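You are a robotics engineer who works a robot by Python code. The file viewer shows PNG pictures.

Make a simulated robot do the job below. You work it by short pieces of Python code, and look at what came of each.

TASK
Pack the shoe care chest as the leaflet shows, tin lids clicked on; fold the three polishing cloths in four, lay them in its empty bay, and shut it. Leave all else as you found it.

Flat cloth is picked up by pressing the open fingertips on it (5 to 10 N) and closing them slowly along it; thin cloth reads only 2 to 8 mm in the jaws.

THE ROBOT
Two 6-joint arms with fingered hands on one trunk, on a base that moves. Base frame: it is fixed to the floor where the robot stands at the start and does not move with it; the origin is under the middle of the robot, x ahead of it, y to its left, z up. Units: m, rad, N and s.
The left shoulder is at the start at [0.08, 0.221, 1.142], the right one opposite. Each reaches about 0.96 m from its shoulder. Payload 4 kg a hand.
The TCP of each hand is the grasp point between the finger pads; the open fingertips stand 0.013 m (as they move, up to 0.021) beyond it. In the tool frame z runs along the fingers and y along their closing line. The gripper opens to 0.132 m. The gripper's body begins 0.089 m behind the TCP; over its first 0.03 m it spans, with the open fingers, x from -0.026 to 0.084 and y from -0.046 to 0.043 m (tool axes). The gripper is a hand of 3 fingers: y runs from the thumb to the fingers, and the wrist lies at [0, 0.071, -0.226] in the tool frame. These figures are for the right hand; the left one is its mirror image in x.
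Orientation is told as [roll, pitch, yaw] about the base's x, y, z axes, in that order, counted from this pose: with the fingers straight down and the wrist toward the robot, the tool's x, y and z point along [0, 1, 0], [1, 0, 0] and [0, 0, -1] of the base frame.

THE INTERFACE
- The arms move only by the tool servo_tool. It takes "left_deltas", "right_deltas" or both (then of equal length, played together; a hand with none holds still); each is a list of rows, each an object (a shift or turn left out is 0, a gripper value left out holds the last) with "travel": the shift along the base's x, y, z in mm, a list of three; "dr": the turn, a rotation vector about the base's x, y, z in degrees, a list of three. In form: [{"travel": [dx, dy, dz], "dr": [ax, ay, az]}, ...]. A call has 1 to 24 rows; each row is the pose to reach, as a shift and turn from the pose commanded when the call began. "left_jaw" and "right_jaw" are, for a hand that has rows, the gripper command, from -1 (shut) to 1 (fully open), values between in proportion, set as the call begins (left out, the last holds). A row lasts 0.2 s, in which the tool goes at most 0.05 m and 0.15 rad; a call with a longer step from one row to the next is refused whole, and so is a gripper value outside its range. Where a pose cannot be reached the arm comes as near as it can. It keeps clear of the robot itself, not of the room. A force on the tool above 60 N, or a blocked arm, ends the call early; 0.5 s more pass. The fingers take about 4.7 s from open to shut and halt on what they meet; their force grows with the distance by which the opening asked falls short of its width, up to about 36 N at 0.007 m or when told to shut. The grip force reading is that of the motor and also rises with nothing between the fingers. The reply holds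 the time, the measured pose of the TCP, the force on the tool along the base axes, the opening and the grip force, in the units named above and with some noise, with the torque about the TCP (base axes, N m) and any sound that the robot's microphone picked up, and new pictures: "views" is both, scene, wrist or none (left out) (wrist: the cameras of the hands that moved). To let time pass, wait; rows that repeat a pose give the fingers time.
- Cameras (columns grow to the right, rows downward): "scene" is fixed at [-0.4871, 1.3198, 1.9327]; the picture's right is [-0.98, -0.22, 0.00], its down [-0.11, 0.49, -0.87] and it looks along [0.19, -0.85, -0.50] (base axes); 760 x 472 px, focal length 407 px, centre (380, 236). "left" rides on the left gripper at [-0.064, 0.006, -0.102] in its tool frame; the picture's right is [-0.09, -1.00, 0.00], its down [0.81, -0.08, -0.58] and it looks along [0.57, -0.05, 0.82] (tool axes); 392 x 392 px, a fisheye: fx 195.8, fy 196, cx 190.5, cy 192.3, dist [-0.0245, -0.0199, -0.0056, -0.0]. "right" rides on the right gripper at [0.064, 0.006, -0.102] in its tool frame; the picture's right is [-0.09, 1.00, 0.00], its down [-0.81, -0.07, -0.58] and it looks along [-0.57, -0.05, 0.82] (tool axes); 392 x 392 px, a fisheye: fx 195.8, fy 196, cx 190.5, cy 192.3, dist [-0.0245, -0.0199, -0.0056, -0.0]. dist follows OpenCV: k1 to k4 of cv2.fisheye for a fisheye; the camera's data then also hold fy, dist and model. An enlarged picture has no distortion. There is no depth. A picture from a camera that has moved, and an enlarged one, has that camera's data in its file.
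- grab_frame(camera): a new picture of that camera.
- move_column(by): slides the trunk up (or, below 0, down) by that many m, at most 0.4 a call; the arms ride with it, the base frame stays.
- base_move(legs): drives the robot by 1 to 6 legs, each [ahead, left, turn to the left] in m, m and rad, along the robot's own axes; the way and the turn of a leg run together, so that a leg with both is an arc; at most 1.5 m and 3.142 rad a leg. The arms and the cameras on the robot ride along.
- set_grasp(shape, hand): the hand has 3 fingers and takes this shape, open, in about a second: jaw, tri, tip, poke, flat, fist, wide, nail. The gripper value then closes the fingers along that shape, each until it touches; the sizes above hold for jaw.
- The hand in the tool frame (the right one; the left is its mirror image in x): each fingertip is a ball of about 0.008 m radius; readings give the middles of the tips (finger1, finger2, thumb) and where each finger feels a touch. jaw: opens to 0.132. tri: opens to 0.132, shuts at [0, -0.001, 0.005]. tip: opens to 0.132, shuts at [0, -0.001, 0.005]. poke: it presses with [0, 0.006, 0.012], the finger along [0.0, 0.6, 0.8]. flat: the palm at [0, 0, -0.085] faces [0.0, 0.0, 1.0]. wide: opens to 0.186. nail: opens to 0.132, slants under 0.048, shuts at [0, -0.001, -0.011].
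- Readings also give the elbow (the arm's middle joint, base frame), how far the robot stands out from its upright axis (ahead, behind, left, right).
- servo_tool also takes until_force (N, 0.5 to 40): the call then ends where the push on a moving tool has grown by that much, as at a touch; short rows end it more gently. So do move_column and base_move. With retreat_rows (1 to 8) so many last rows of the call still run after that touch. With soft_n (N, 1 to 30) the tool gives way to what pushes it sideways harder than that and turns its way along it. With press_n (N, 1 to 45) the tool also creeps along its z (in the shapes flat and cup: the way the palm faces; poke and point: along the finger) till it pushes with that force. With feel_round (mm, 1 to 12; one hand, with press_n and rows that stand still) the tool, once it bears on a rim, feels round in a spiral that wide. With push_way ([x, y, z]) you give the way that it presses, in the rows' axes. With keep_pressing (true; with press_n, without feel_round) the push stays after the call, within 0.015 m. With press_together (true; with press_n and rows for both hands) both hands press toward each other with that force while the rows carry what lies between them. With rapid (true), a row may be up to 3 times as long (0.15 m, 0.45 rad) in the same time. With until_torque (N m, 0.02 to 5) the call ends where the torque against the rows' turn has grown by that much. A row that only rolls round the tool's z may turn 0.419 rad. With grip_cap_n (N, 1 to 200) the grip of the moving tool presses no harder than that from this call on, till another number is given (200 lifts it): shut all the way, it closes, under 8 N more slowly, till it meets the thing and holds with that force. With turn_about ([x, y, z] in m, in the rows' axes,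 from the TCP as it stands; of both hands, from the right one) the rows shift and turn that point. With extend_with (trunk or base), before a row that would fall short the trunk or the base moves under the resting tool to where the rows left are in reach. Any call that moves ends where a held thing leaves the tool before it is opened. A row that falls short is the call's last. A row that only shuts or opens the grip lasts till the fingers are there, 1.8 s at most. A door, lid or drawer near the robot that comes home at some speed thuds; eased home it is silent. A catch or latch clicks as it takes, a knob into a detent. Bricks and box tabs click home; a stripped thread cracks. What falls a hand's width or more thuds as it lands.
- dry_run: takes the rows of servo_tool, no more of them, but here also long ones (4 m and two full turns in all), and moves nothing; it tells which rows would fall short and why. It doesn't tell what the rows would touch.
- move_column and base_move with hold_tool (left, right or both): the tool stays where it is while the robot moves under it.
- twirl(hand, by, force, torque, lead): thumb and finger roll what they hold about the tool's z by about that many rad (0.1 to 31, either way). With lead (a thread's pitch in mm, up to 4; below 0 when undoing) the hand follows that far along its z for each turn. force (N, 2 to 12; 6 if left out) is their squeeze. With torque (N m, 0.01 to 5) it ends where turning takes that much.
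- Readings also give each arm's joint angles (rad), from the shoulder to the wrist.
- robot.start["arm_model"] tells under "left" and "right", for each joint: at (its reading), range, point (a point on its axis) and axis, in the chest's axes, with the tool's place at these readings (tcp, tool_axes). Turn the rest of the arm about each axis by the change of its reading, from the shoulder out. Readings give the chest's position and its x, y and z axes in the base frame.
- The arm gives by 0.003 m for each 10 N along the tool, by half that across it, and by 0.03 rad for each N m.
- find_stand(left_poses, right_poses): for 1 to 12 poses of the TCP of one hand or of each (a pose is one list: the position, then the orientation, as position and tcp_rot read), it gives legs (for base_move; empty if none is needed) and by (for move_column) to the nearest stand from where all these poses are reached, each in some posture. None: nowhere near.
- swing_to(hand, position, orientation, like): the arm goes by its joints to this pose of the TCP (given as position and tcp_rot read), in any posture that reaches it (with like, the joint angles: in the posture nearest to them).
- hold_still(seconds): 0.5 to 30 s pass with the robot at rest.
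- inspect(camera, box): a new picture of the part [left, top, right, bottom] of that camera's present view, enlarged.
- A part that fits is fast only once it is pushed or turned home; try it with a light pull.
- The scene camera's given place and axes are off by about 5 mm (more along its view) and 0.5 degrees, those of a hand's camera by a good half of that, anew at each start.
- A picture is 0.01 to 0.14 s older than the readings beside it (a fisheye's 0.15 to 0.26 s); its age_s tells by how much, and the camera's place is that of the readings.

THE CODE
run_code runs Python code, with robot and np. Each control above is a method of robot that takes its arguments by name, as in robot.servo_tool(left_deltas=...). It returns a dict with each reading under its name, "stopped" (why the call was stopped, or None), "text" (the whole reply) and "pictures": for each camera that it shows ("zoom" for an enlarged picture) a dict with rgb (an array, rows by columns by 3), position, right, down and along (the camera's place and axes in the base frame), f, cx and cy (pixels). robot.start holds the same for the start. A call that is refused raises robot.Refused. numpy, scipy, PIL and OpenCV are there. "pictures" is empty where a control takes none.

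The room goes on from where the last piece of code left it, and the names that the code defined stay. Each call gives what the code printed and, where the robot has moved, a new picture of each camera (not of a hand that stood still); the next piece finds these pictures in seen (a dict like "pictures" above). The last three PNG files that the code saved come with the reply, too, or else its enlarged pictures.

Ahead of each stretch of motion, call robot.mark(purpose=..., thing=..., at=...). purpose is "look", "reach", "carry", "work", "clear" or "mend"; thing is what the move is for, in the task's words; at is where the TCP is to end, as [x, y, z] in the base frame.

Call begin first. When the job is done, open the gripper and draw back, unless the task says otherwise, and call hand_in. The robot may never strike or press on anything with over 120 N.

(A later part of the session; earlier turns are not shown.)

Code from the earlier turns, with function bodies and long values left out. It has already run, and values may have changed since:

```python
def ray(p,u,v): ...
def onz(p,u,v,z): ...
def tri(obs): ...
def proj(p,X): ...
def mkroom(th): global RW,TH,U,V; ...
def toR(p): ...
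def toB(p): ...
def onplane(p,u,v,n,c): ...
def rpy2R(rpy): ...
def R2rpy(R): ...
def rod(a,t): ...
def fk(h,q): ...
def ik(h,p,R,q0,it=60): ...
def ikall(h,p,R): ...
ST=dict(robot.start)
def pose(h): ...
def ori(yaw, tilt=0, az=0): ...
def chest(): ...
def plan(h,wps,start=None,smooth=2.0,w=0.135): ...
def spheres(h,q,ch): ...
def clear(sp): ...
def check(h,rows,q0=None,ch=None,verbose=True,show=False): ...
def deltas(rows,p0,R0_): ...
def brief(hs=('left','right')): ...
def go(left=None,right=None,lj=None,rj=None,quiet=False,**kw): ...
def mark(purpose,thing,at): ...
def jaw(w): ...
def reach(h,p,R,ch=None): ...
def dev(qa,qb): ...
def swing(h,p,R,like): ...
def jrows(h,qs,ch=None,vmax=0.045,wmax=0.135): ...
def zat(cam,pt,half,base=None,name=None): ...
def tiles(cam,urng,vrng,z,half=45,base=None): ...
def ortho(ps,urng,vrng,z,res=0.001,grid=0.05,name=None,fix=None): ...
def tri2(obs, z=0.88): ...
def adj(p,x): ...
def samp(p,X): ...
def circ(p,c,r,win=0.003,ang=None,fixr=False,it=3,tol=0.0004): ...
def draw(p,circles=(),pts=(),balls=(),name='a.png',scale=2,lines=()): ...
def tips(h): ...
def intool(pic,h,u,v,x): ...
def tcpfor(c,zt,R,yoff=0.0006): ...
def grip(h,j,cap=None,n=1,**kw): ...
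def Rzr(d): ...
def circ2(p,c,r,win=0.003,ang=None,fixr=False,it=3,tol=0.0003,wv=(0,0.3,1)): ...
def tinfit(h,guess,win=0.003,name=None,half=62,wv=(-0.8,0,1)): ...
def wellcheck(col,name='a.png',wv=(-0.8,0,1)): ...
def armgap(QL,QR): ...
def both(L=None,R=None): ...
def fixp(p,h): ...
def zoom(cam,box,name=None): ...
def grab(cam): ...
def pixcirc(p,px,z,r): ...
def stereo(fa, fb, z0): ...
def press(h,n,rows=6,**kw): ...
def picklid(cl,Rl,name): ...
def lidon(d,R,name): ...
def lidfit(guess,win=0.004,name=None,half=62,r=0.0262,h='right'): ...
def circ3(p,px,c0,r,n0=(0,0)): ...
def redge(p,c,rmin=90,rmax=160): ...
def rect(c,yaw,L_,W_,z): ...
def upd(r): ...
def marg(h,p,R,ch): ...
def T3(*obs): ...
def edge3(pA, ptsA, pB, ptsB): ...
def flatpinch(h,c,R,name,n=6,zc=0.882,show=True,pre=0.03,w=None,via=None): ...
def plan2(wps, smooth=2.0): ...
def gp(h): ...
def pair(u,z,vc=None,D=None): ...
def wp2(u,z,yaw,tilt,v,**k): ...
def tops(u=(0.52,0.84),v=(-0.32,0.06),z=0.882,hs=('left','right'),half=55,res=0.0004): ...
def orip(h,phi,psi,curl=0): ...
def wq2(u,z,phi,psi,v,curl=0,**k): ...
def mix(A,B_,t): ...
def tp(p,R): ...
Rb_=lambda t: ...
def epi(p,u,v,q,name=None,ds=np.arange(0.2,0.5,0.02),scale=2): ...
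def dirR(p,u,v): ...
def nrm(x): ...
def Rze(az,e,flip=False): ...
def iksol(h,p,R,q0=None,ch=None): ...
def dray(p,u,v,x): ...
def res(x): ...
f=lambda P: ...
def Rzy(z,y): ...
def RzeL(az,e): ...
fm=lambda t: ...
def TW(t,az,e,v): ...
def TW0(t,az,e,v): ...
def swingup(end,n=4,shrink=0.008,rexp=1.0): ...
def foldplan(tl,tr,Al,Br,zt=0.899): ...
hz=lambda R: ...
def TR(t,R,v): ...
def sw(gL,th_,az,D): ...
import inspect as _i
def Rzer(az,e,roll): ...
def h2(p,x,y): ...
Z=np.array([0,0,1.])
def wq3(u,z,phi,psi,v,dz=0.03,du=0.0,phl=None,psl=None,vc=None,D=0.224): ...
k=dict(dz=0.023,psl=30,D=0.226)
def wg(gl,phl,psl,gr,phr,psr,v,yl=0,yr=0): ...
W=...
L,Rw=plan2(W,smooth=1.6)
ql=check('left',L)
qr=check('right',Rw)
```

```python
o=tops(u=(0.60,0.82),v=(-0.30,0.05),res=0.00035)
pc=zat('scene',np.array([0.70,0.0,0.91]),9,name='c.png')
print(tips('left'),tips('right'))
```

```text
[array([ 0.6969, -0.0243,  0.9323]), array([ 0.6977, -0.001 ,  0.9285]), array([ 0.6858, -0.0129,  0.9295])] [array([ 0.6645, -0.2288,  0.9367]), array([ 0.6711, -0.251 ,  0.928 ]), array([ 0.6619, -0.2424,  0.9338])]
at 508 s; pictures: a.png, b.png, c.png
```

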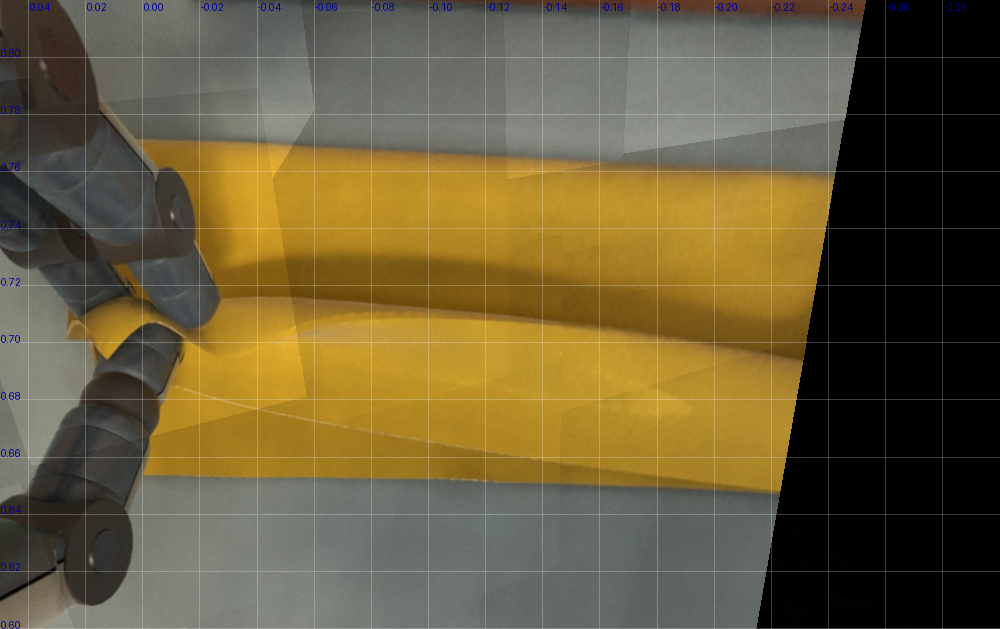

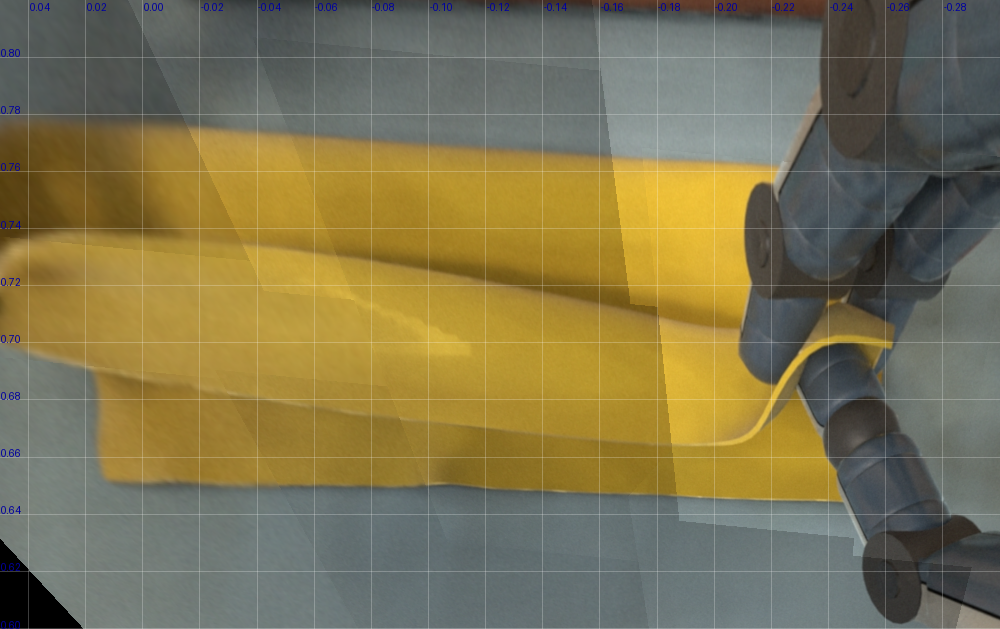

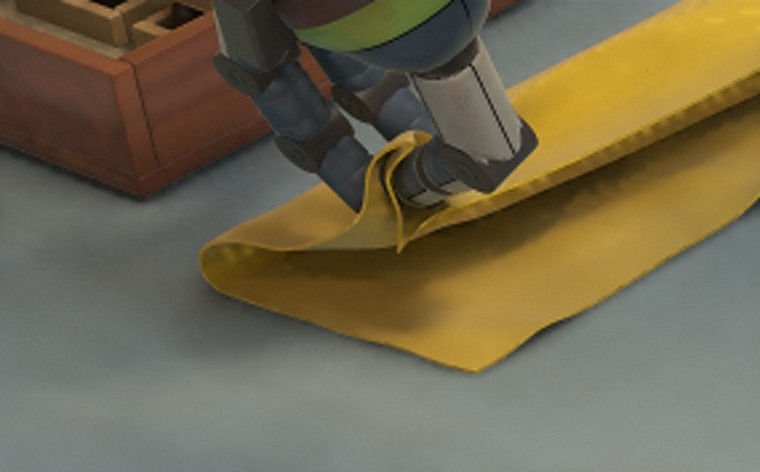

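```python
for yl in (8,12,16,20):
  for ph,ps in ((3,6),(5,8),(5,14),(7,10)):
    w=wg((0.708,-0.011,0.895),ph,ps,(0.67,-0.241,0.9),35,32,0.01,yl=yl);A=w[1]
    q,er,mm,Q=check('left',[(w[0],A)]*4+[(w[0]-0.022*A[:,1],A)]*2,verbose=False)
    print(yl,ph,ps,'err %.4f m %.2f'%(er,mm),q.round(2),A[:,1].round(2),A[:,0].round(2))
```

```text
8 3 6 err 0.0000 m 0.02 [-0.18  0.19  0.    1.21  0.29 -1.99  0.32] [0.99 0.14 0.05] [-0.13  0.99 -0.1 ]
8 5 8 err 0.0000 m 0.04 [-0.16  0.16  0.    1.25  0.3  -1.96  0.29] [0.99 0.14 0.09] [-0.13  0.98 -0.14]
8 5 14 err 0.0000 m 0.06 [-0.11  0.15  0.    1.26  0.36 -1.95  0.19] [0.99 0.14 0.09] [-0.11  0.96 -0.24]
8 7 10 err 0.0000 m 0.07 [-0.15  0.13  0.    1.29  0.31 -1.93  0.26] [0.98 0.14 0.12] [-0.12  0.98 -0.17]
12 3 6 err 0.0000 m 0.03 [-0.17  0.18  0.    1.22  0.33 -1.97  0.38] [0.98 0.21 0.05] [-0.2   0.97 -0.1 ]
12 5 8 err 0.0000 m 0.06 [-0.16  0.15  0.    1.26  0.34 -1.94  0.36] [0.97 0.21 0.09] [-0.19  0.97 -0.14]
12 5 14 err 0.0000 m 0.08 [-0.11  0.13  0.    1.27  0.39 -1.93  0.26] [0.97 0.21 0.09] [-0.18  0.95 -0.24]
12 7 10 err 0.0000 m 0.09 [-0.15  0.12  0.    1.3   0.34 -1.91  0.33] [0.97 0.21 0.12] [-0.18  0.97 -0.17]
16 3 6 err 0.0000 m 0.05 [-0.17  0.18  0.    1.23  0.37 -1.95  0.45] [0.96 0.28 0.05] [-0.27  0.96 -0.1 ]
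16 5 8 err 0.0000 m 0.08 [-0.16  0.14  0.    1.27  0.37 -1.92  0.42] [0.96 0.27 0.09] [-0.26  0.96 -0.14]
16 5 14 err 0.0000 m 0.10 [-0.11  0.12  0.    1.29  0.43 -1.91  0.33] [0.96 0.27 0.09] [-0.25  0.94 -0.24]
16 7 10 err 0.0000 m 0.11 [-0.15  0.11  0.    1.31  0.38 -1.89  0.39] [0.95 0.27 0.12] [-0.25  0.95 -0.17]
20 3 6 err 0.0000 m 0.08 [-0.16  0.17  0.    1.24  0.4  -1.93  0.52] [0.94 0.34 0.05] [-0.34  0.94 -0.1 ]
20 5 8 err 0.0000 m 0.11 [-0.16  0.14  0.    1.28  0.4  -1.9   0.49] [0.94 0.34 0.09] [-0.33  0.93 -0.14]
20 5 14 err 0.0000 m 0.13 [-0.11  0.11  0.    1.3   0.46 -1.88  0.4 ] [0.94 0.34 0.09] [-0.31  0.92 -0.24]
20 7 10 err 0.0000 m 0.14 [-0.15  0.11  0.    1.32  0.41 -1.87  0.46] [0.93 0.34 0.12] [-0.32  0.93 -0.17]
at 508 s; pictures: none, as the robot has not moved
```

```python
W=[wg((0.696,-0.014,0.916),10,13,(0.669,-0.2415,0.917),34,32,0.008,yl=11),
   wg((0.708,-0.015,0.897),3,8,(0.675,-0.2415,0.903),33,31,0.007,yl=14)]
L,Rw=plan2(W,smooth=1.3)
ql=check('left',L);qr=check('right',Rw);assert ql[1]<1e-3 and qr[1]<1e-3
mark('work','fold the yellow cloth in half',Rw[-1][0])
r=go(L,Rw,until_force=8)
print(tips('left'),tips('right'),ST['left_moment'])
pc=zat('scene',np.array([0.70,0.0,0.90]),9,name='c.png');pa=zoom('left',[130,110,290,270],'a.png');pb=zoom('right',[110,90,270,250],'b.png')
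```

```text
left rows 7 ikerr 0.0000 margin 0.05 (5, 5) dq 0.11 qend [-0.14  0.23  0.    1.16  0.36 -1.95  0.37] [('hand-table', 0.101, 6), ('hand-chest', 0.108, 6), ('wrist-chest', 0.161, 6)]
right rows 7 ikerr 0.0000 margin 0.36 (5, 0) dq 0.03 qend [ 0.04 -0.13  0.    1.52  0.4  -1.61 -0.4 ] [('hand-table', 0.072, 6), ('wrist-table', 0.166, 6), ('hand-chest', 0.169, 6)]
["left joints allow a turn about the tool's z of: [3.491, -2.618]", "right joints allow a turn about the tool's z of: [3.491, -2.443]"]
left p [ 0.7078 -0.0148  0.9025] z [ 0.088 -0.123 -0.989] yaw 14.1 F [-1.2 -2.2  1.5] w 0.0 g 16.1 q [-0.14  0.22  0.    1.19  0.36 -1.96  0.38]
right p [ 0.6726 -0.2443  0.9059] z [ 0.461  0.522 -0.718] yaw 0.1 F [-3.5  1.  -0.5] w 0.0 g 30.1 q [ 0.05 -0.13  0.    1.52  0.4  -1.61 -0.41]
[array([ 0.7135, -0.0265,  0.8967]), array([ 0.7094, -0.0032,  0.8969]), array([ 0.7005, -0.0173,  0.8993])] [array([ 0.6729, -0.2302,  0.9065]), array([ 0.6791, -0.2525,  0.8978]), array([ 0.6702, -0.2438,  0.9039])] [-0.09, -0.01, 0.01]
at 511 s; pictures: scene, right, left, c.png, a.png, b.png
```

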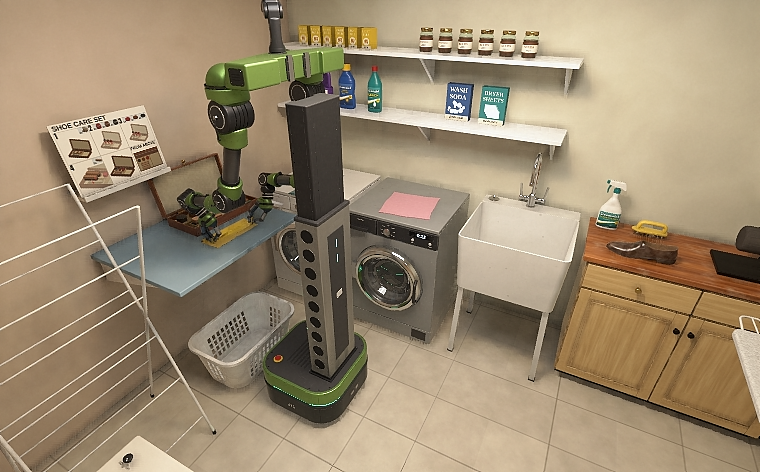

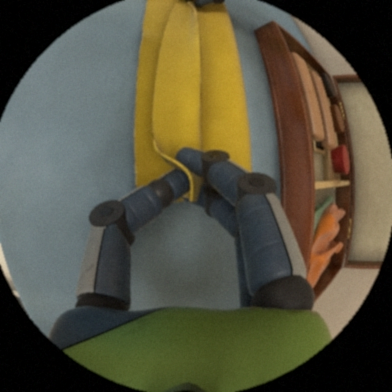

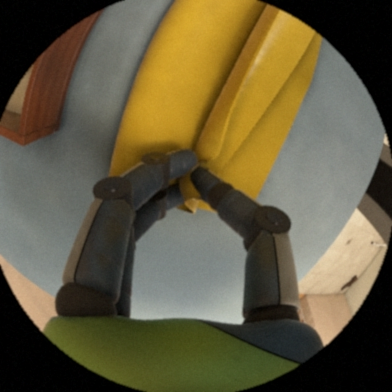

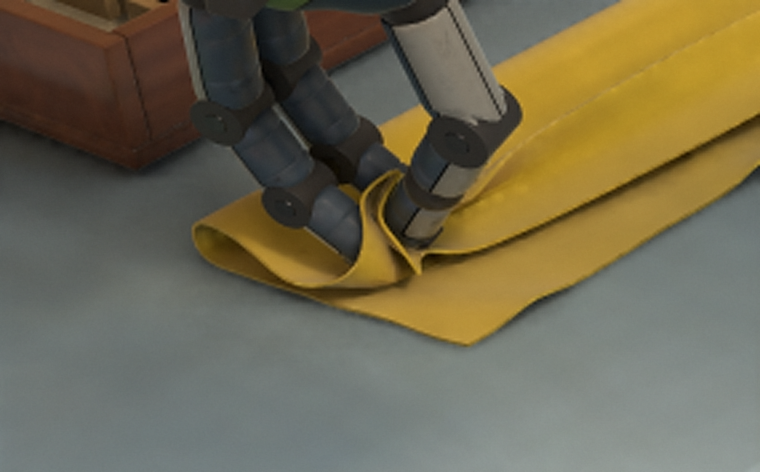

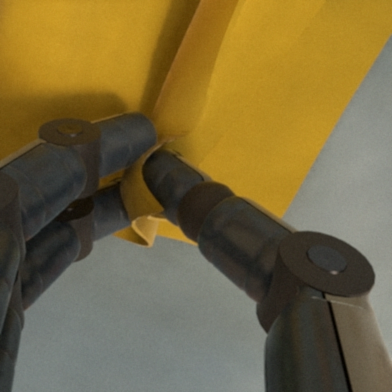

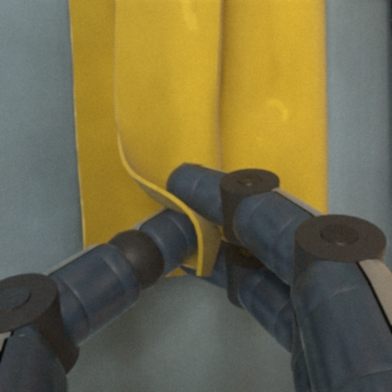

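```python
pl,Rl=pose('left');yh=nrm(Rl[:,1]*[1,1,0])
rows=[(pl,Rl)]*2+[(pl-yh*0.009*i/4+[0,0.0005*i,0],Rl) for i in range(1,5)]
mark('work','smooth the corner of the yellow cloth',rows[-1][0])
r=press('left',4,rows=3,push_way=[0,0,-1])
pl,Rl=pose('left')
rows=[(pl-yh*0.009*i/5+[0,0.0004*i,0],Rl) for i in range(1,6)]
r=go(rows+rows[-1:],None,lj=jaw(0.016),press_n=4,push_way=[0,0,-1])
print(tips('left'),ST['left_moment'],ST['left_touch'])
pc=zat('scene',np.array([0.70,0.0,0.90]),9,name='c.png');pa=zoom('left',[130,110,290,270],'a.png')
```

```text
None [] t 511.4 [-1.44, -1.63, 1.6]
left p [ 0.7079 -0.0147  0.9015] z [ 0.087 -0.125 -0.988] yaw 14.2 F [-0.6 -1.8  1.7] w 0.0 g 15.6 q [-0.14  0.22  0.    1.18  0.36 -1.95  0.38]
["left joints allow a turn about the tool's z of: [3.491, -2.618]"]
left p [ 0.6989 -0.0145  0.8982] z [ 0.088 -0.123 -0.989] yaw 14.1 F [-0.1  0.4  0.3] w 0.0174 g 0.0 q [-0.14  0.2   0.    1.2   0.36 -1.95  0.38]
[array([ 0.7176, -0.0228,  0.8954]), array([0.7125, 0.0011, 0.8933]), array([ 0.683 , -0.0196,  0.8933])] [-0.04, 0.0, 0.0] None
at 513 s; pictures: scene, left, c.png, a.png
```

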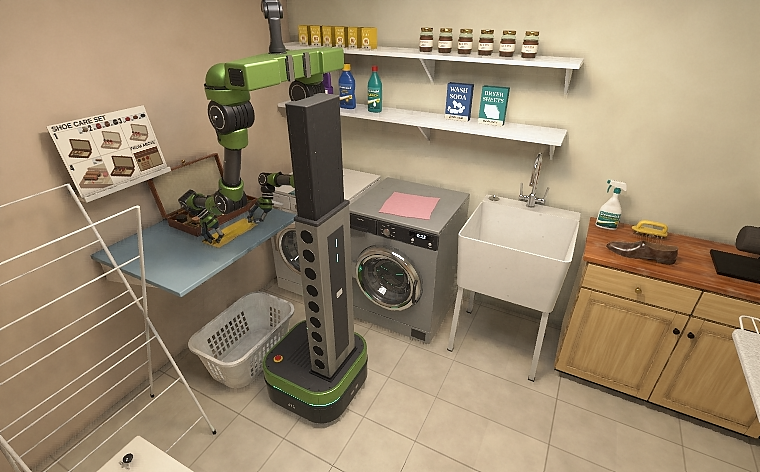

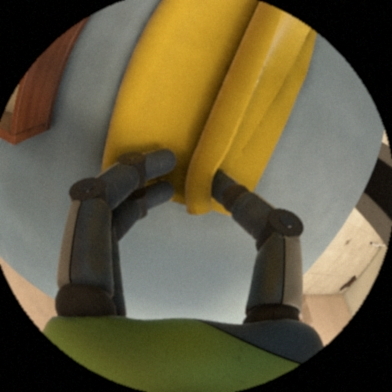

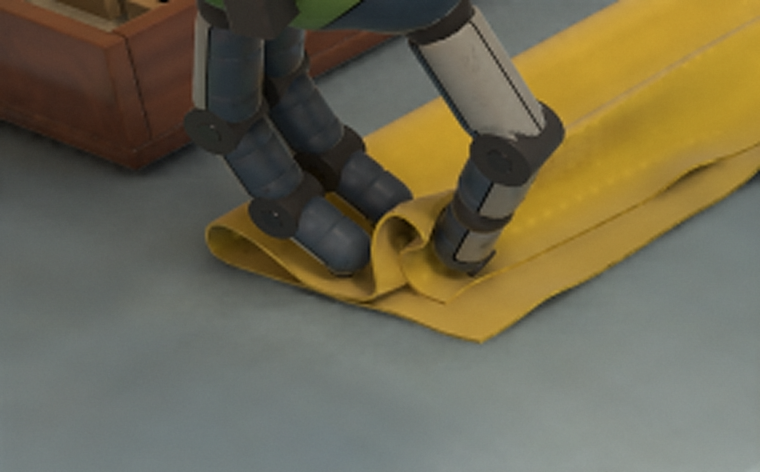

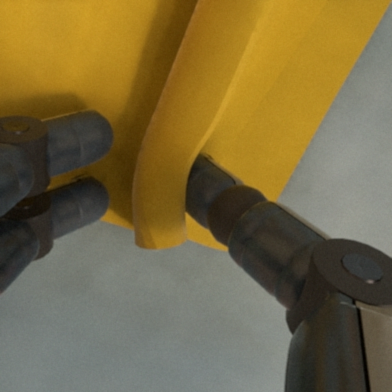

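```python
pl,Rl=pose('left')
rows=[(pl-yh*0.002*i/5+[0,0.0006*i,0],Rl) for i in range(1,6)]
r=go(rows+rows[-1:],None,lj=jaw(0.042),press_n=4,push_way=[0,0,-1])
print(tips('left'),ST['left_moment'],ST['left_touch'])
pc=zat('scene',np.array([0.70,0.0,0.90]),9,name='c.png');pa=zoom('left',[110,90,290,270],'a.png')
```

```text
["left joints allow a turn about the tool's z of: [3.491, -2.618]"]
left p [ 0.6983 -0.0129  0.8971] z [ 0.087 -0.125 -0.988] yaw 14.1 F [ 0.6 -0.2  4.5] w 0.0421 g 0.0 q [-0.14  0.2   0.    1.2   0.36 -1.95  0.37]
[array([ 0.7299, -0.018 ,  0.8958]), array([0.7229, 0.0045, 0.8919]), array([ 0.6701, -0.0208,  0.892 ])] [-0.09, 0.07, 0.03] None
at 515 s; pictures: scene, left, c.png, a.png
```

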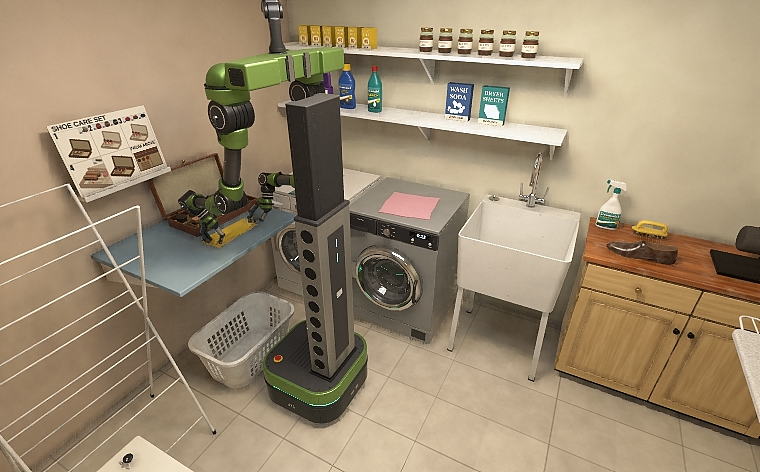

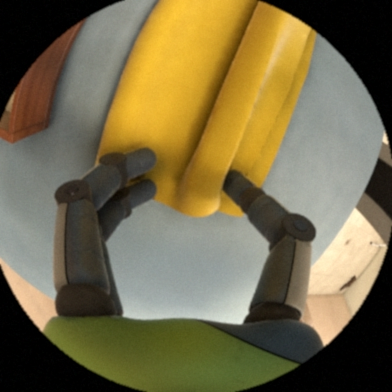

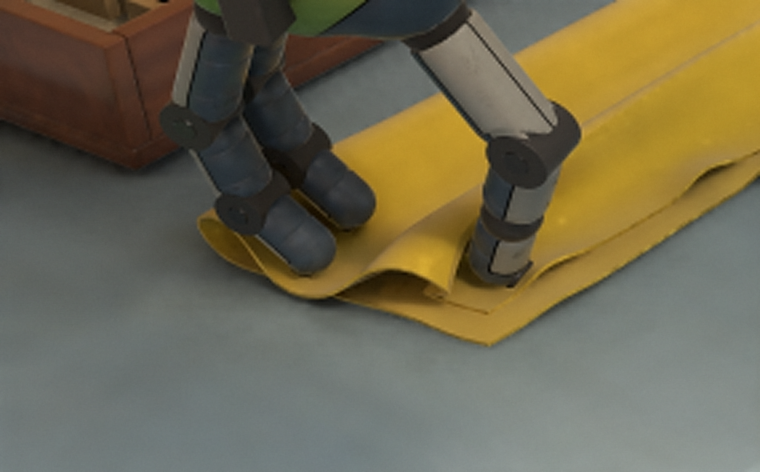

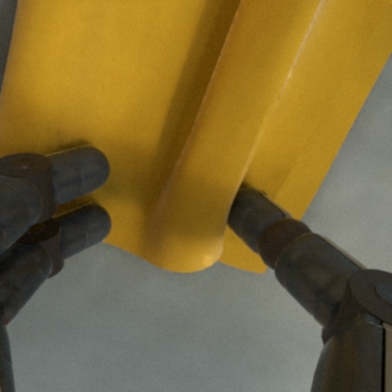

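```python
pl,Rl=pose('left')
rows=[(pl-yh*0.002*i/3,Rl) for i in range(1,4)]
r=go(rows+rows[-1:],None,lj=jaw(0.057),press_n=4,push_way=[0,0,-1])
print(tips('left'),ST['left_moment'],ST['left_touch'])
pc=zat('scene',np.array([0.70,0.0,0.90]),9,name='c.png');pa=zoom('left',[100,80,300,280],'a.png');pb=zoom('right',[110,0,270,250],'b.png')
```

```text
["left joints allow a turn about the tool's z of: [3.491, -2.618]"]
left p [ 0.6957 -0.012   0.8957] z [ 0.088 -0.123 -0.989] yaw 14.1 F [0.4 0.7 0.6] w 0.0326 g 1.9 q [-0.14  0.19  0.    1.21  0.36 -1.95  0.37]
[array([ 0.7191, -0.0197,  0.8943]), array([0.713 , 0.0045, 0.8913]), array([ 0.6724, -0.0187,  0.8907])] [-0.07, 0.08, -0.02] None
at 516 s; pictures: scene, left, c.png, a.png, b.png
```

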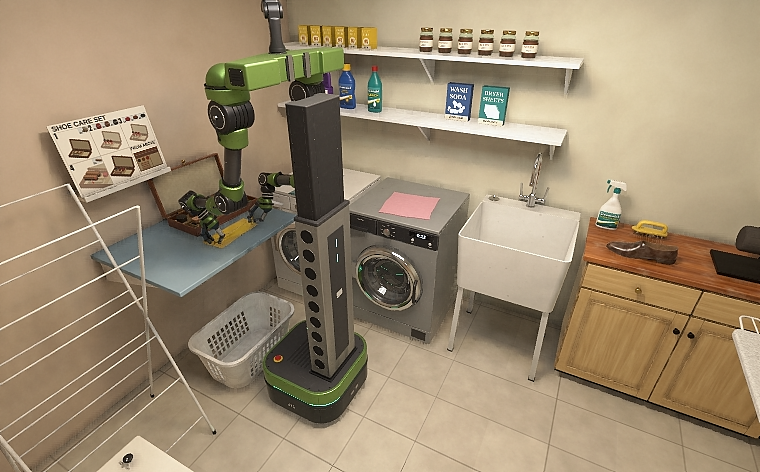

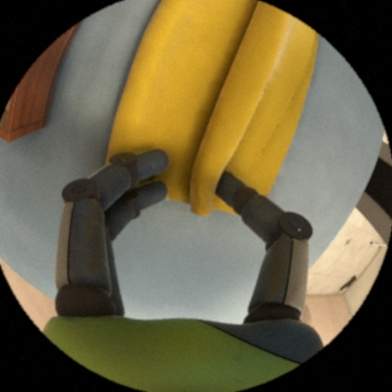

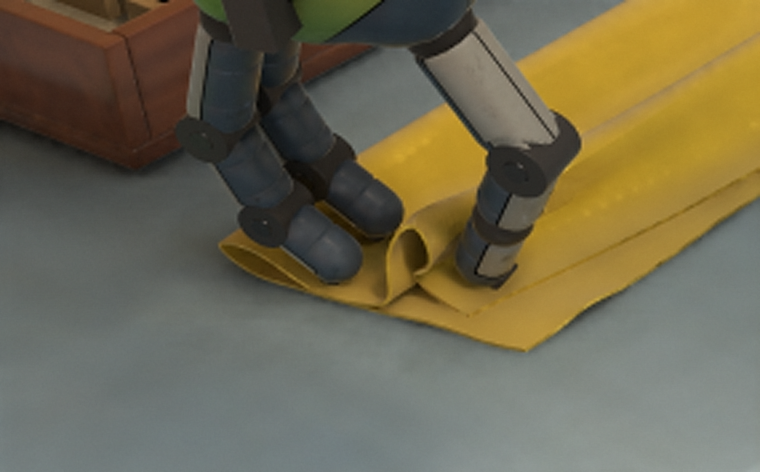

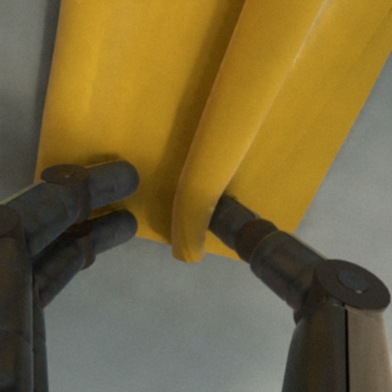

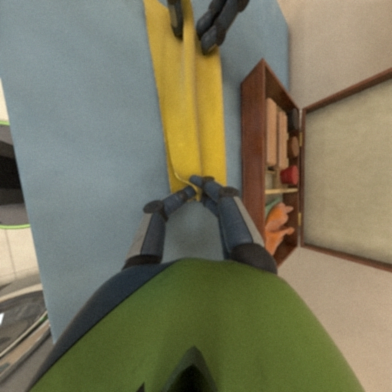

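```python
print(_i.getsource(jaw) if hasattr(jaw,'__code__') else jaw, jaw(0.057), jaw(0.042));print(r['text'])
```

```text
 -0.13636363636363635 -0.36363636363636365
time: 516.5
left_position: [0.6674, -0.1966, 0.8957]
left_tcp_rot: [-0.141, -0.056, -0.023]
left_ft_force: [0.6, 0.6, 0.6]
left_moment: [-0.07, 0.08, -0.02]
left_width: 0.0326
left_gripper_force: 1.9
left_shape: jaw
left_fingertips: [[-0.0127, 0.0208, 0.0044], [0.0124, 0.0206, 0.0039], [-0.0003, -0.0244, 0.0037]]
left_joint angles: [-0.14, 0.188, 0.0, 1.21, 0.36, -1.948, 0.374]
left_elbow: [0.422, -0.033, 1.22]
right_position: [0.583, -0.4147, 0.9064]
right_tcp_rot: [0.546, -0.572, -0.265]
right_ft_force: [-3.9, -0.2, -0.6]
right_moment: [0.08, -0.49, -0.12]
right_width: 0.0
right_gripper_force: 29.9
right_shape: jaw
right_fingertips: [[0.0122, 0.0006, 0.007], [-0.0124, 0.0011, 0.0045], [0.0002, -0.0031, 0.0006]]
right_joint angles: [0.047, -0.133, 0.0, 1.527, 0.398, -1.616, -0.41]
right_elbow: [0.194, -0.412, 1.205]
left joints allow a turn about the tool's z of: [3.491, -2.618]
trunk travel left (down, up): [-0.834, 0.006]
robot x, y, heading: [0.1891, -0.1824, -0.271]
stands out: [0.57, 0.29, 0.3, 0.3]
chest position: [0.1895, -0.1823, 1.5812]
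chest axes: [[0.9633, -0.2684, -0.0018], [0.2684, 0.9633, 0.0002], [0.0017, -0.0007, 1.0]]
at 516 s; pictures: none, as the robot has not moved
```

```python
pl,Rl=pose('left')
rows=[(pl-yh*0.008*i/6+[0,0.0003*i,0],Rl) for i in range(1,7)]
r=go(rows+rows[-1:],None,lj=jaw(0.064),press_n=3,push_way=[0,0,-1],grip_cap_n=200)
print(tips('left'),ST['left_moment'],ST['left_touch'])
pc=zat('scene',np.array([0.70,0.0,0.90]),9,name='c.png');pa=zoom('left',[100,80,300,280],'a.png')
```

```text
["left joints allow a turn about the tool's z of: [3.491, -2.618]"]
left p [ 0.6877 -0.0124  0.896 ] z [ 0.088 -0.123 -0.989] yaw 14.1 F [0.1 0.2 0.7] w 0.0358 g 2.1 q [-0.14  0.17  0.    1.24  0.36 -1.95  0.38]
[array([ 0.7126, -0.0191,  0.8955]), array([0.708 , 0.0042, 0.8917]), array([ 0.6644, -0.0191,  0.891 ])] [-0.01, 0.04, -0.01] None
at 519 s; pictures: scene, left, c.png, a.png
```

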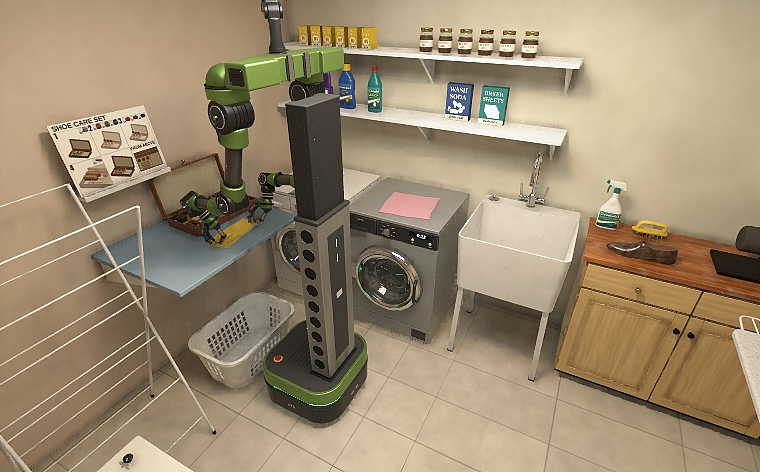

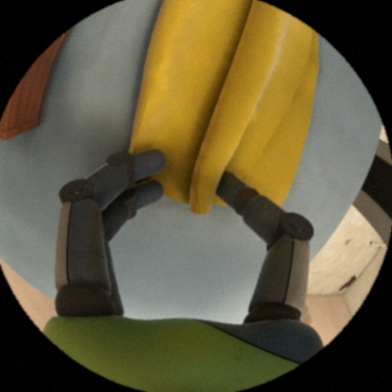

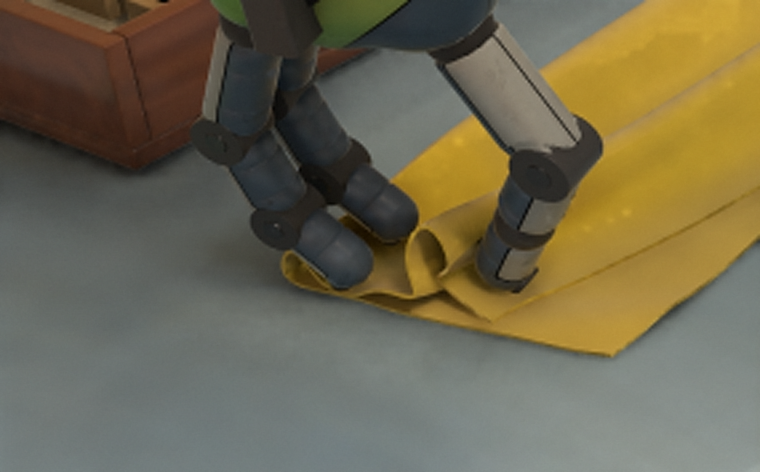

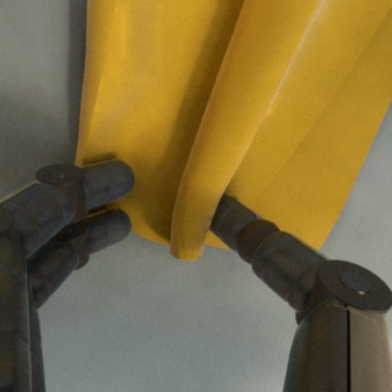

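```python
rr=robot.grab_frame(camera='left');print({k:rr[k] for k in rr if k.startswith('left') or k=='time'})
o=tops(u=(0.58,0.82),v=(-0.30,0.05),z=0.885,res=0.00035)
pc=zat('scene',np.array([0.69,-0.10,0.89]),22,name='c.png')
```

```text
{}
at 519 s; pictures: a.png, b.png, c.png
```

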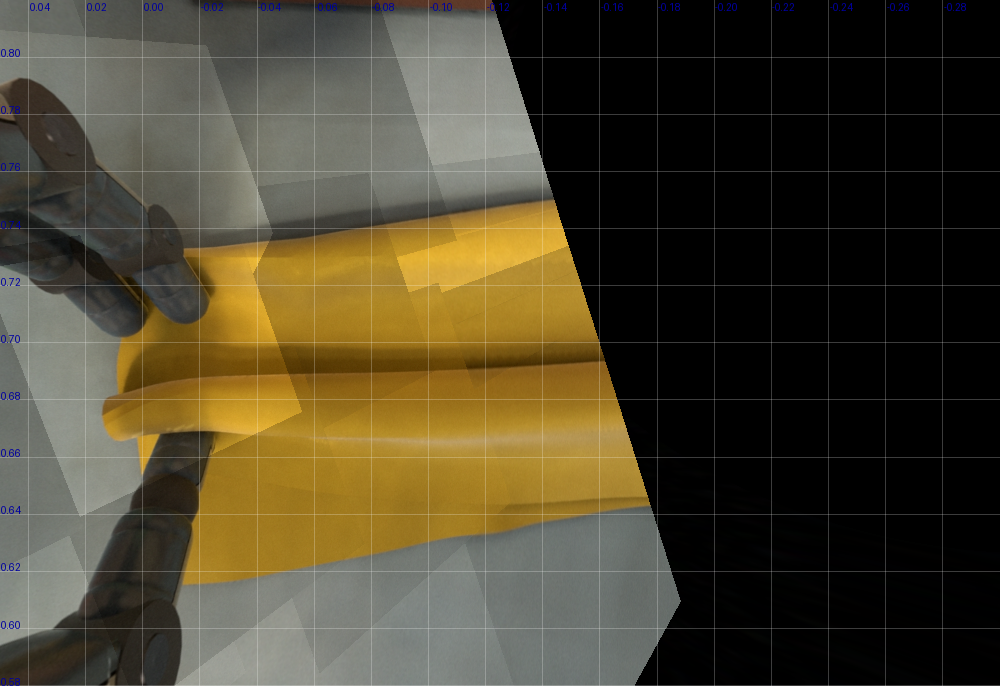

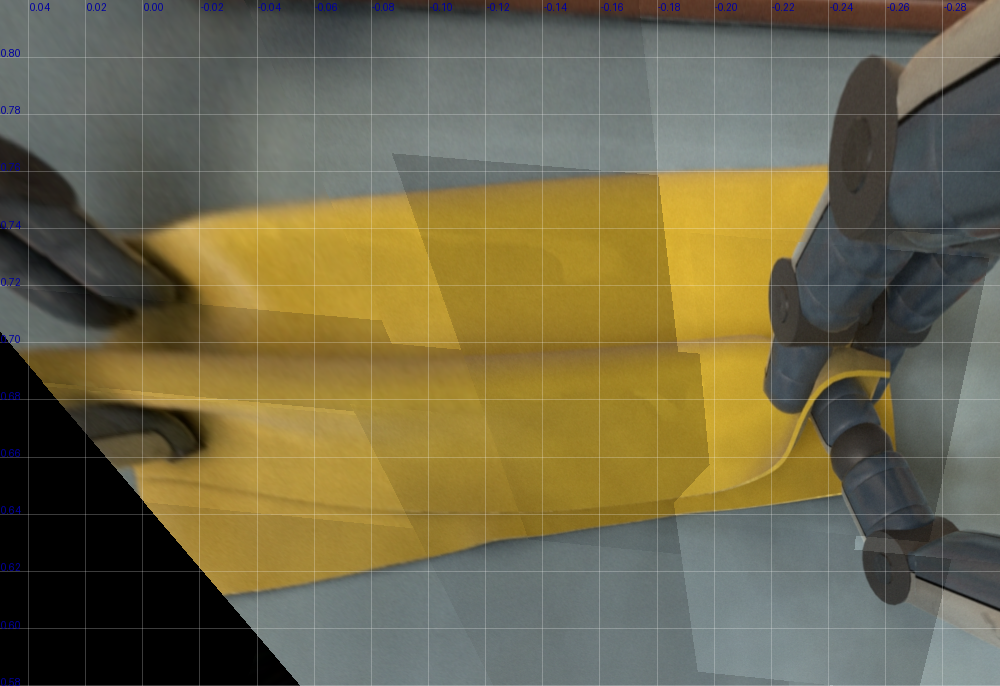

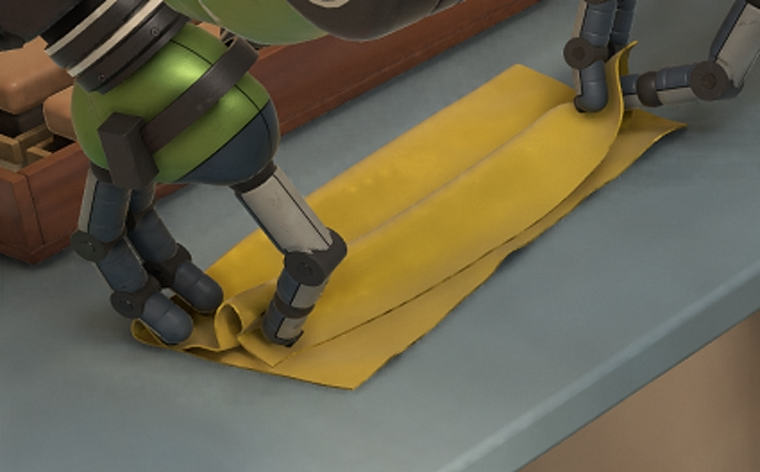

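```python
pl,Rl=pose('left');A=wg((0.7,0,0.9),10,12,(0.67,-0.24,0.9),33,31,0.01,yl=10)[1]
rows=plan('left',[(pl+[0,0,0.012],Rl,0.006),(pl+[-0.004,-0.004,0.032],A,0.01)],smooth=1.3)
q=check('left',rows);assert q[1]<1e-3
mark('clear','yellow cloth',rows[-1][0])
r=go(rows,None,lj=jaw(0.036))
print(tips('left'))
```

```text
left rows 6 ikerr 0.0000 margin 0.02 (5, 2) dq 0.07 qend [-0.15  0.06  0.    1.46  0.35 -1.97  0.3 ] [('hand-table', 0.097, 0), ('hand-chest', 0.121, 0), ('wrist-chest', 0.165, 0)]
["left joints allow a turn about the tool's z of: [3.316, -2.618]"]
left p [ 0.6836 -0.0168  0.928 ] z [ 0.202 -0.177 -0.963] yaw 9.9 F [-0.2  0.1 -0.1] w 0.0349 g 0.0 q [-0.15  0.06  0.    1.48  0.35 -1.98  0.3 ]
[array([ 0.712 , -0.0248,  0.9302]), array([ 0.7078, -0.0014,  0.9252]), array([ 0.658 , -0.022 ,  0.9191])]
at 520 s; pictures: scene, left
```

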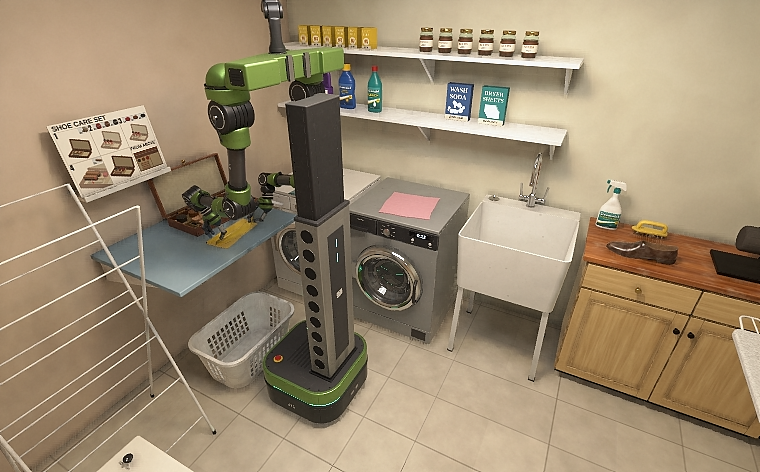

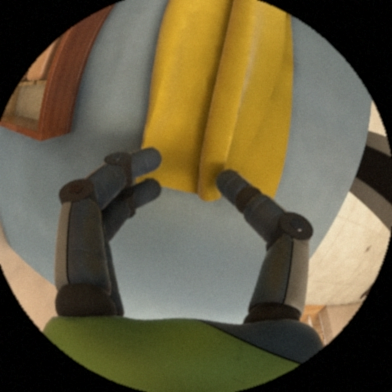

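```python
o=tops(u=(0.58,0.82),v=(-0.30,0.05),z=0.885,res=0.00035)
pc=zat('scene',np.array([0.68,-0.03,0.89]),12,name='c.png')
```

```text
at 520 s; pictures: a.png, b.png, c.png
```

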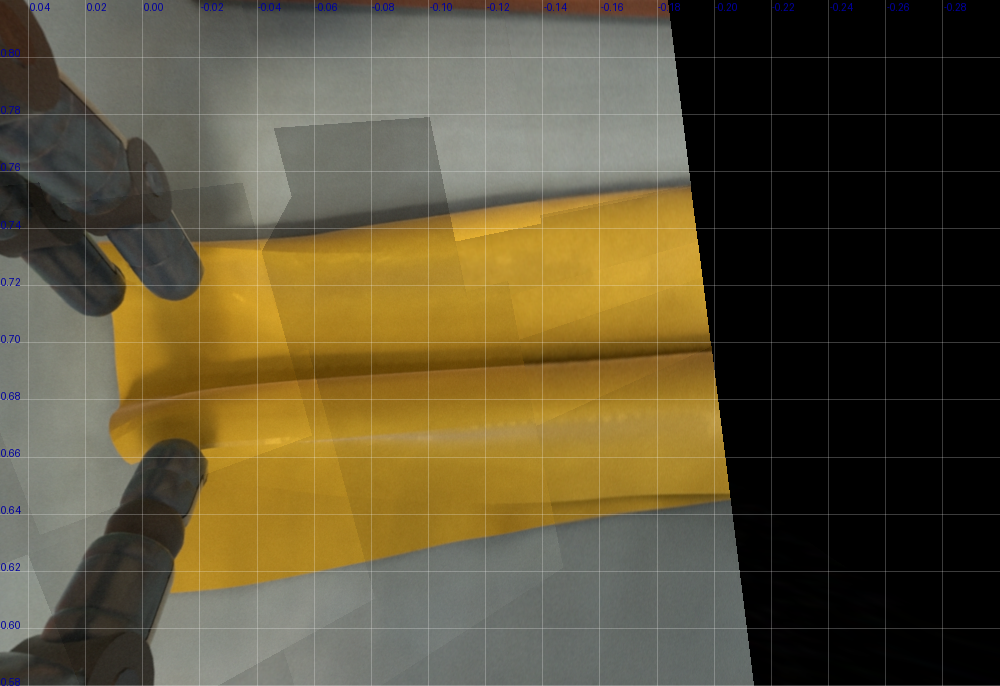

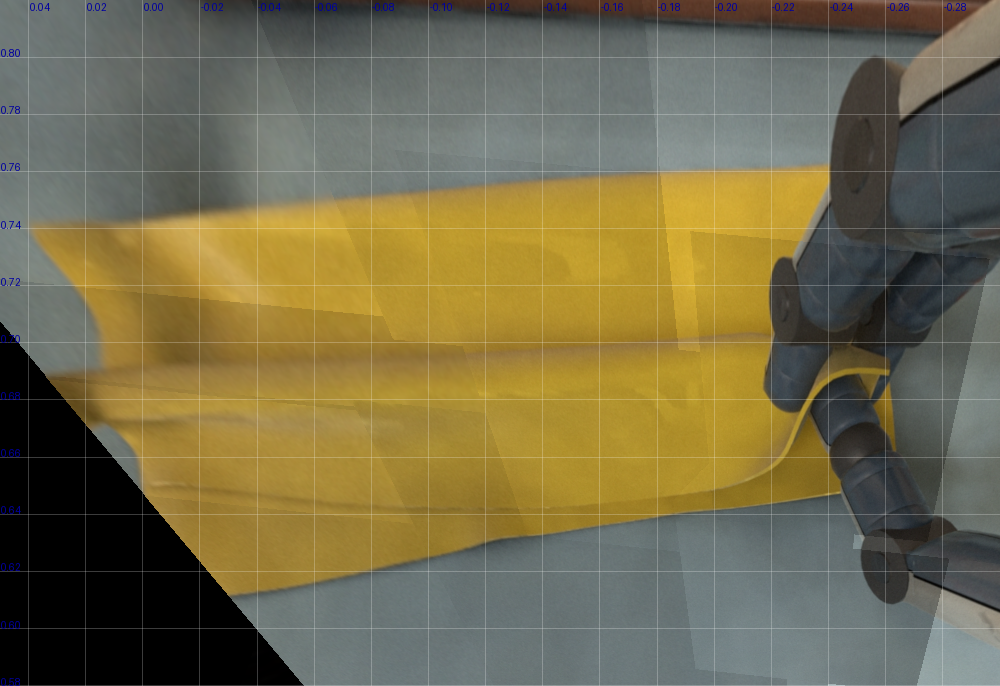

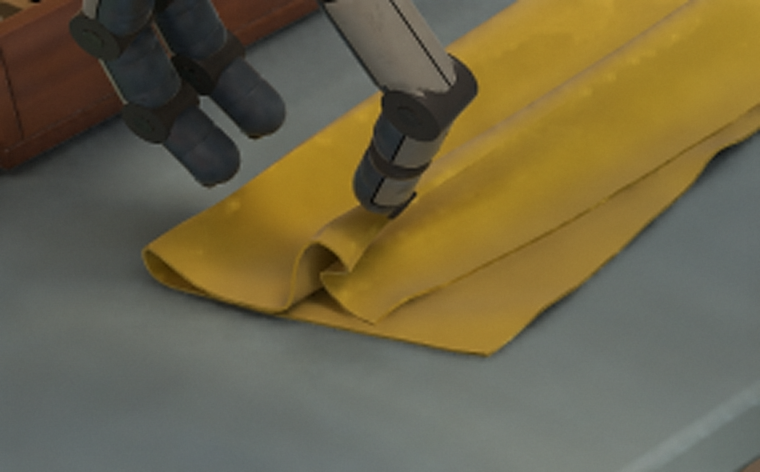

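```python
A=wg((0.7,0,0.9),3,8,(0.67,-0.24,0.9),33,31,0.01,yl=14)[1];yh=nrm(A[:,1]*[1,1,0])
th=np.array([0.655,-0.034,0.8935])   # thumb centre
pg=th-A@np.array([0,-0.026,0.004])
rows=plan('left',[(pg+[0,0,0.02],A,0.012),(pg+[0,0,0.003],A,0.007)],smooth=1.3)
q=check('left',rows+[(pg-0.011*yh,A)]);assert q[1]<1e-3
mark('mend','smooth the ruck of the yellow cloth',pg)
r=go(rows,None,quiet=True)
r=press('left',4,rows=3,push_way=[0,0,-1])
print(tips('left'),ST['left_moment'])
pc=zat('scene',np.array([0.68,-0.03,0.89]),12,name='c.png');pa=zoom('left',[100,80,300,280],'a.png')
```

```text
left rows 6 ikerr 0.0000 margin 0.00 (5, 1) dq 0.08 qend [-0.19  0.13  0.    1.29  0.39 -1.96  0.43] [('hand-table', 0.097, 5), ('hand-chest', 0.129, 4), ('wrist-chest', 0.166, 4)]
["left joints allow a turn about the tool's z of: [3.491, -2.443]"]
None [] t 522.9 [-0.36, 0.5, 0.32]
left p [ 0.6803 -0.0269  0.8984] z [ 0.083 -0.119 -0.989] yaw 14.2 F [-0.   0.5  0.5] w 0.0349 g 0.0 q [-0.18  0.15  0.    1.26  0.38 -1.96  0.43]
[array([ 0.7093, -0.0325,  0.8965]), array([ 0.7025, -0.0094,  0.8933]), array([ 0.6542, -0.0339,  0.8927])] [-0.06, 0.02, 0.0]
at 523 s; pictures: scene, left, c.png, a.png
```

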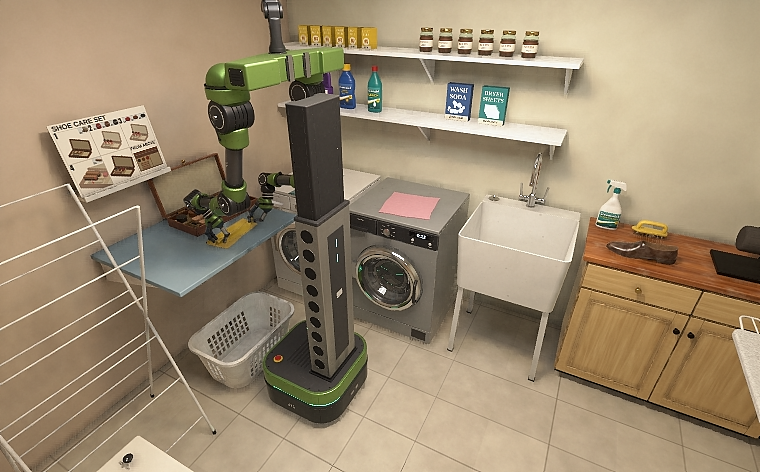

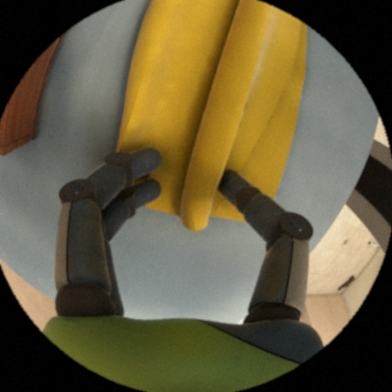

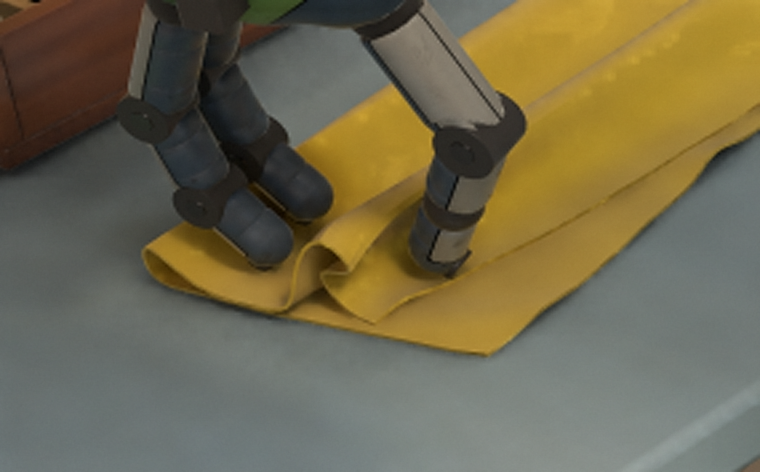

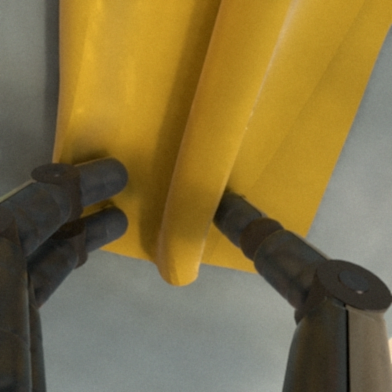

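```python
pl,Rl=pose('left');A2=wg((0.7,0,0.9),1.8,8,(0.67,-0.24,0.9),33,31,0.01,yl=15)[1]
rows=[(pl-yh*0.010*i/4+[0,0.0003*i,-0.001],mix(Rl,A2,i/4)) for i in range(1,5)]
q=check('left',rows);assert q[1]<1e-3
r=go(rows+rows[-1:],None,lj=jaw(0.055))
print(tips('left'),ST['left_moment'])
pc=zat('scene',np.array([0.68,-0.03,0.89]),12,name='c.png');pa=zoom('left',[100,80,300,280],'a.png')
```

```text
left rows 4 ikerr 0.0000 margin 0.05 (5, 3) dq 0.01 qend [-0.18  0.14  0.    1.26  0.4  -1.96  0.44] [('hand-table', 0.096, 0), ('hand-chest', 0.128, 0), ('wrist-chest', 0.162, 0)]
["left joints allow a turn about the tool's z of: [0.349, -2.443]"]
left p [ 0.6706 -0.0279  0.8974] z [ 0.069 -0.126 -0.99 ] yaw 14.9 F [-0.1  0.6  0.5] w 0.0546 g 0.1 q [-0.18  0.13  0.    1.28  0.4  -1.96  0.44]
[array([ 0.7071, -0.031 ,  0.8954]), array([ 0.7019, -0.0087,  0.8923]), array([ 0.6353, -0.0375,  0.8929])] [-0.06, 0.02, -0.02]
at 524 s; pictures: scene, left, c.png, a.png
```

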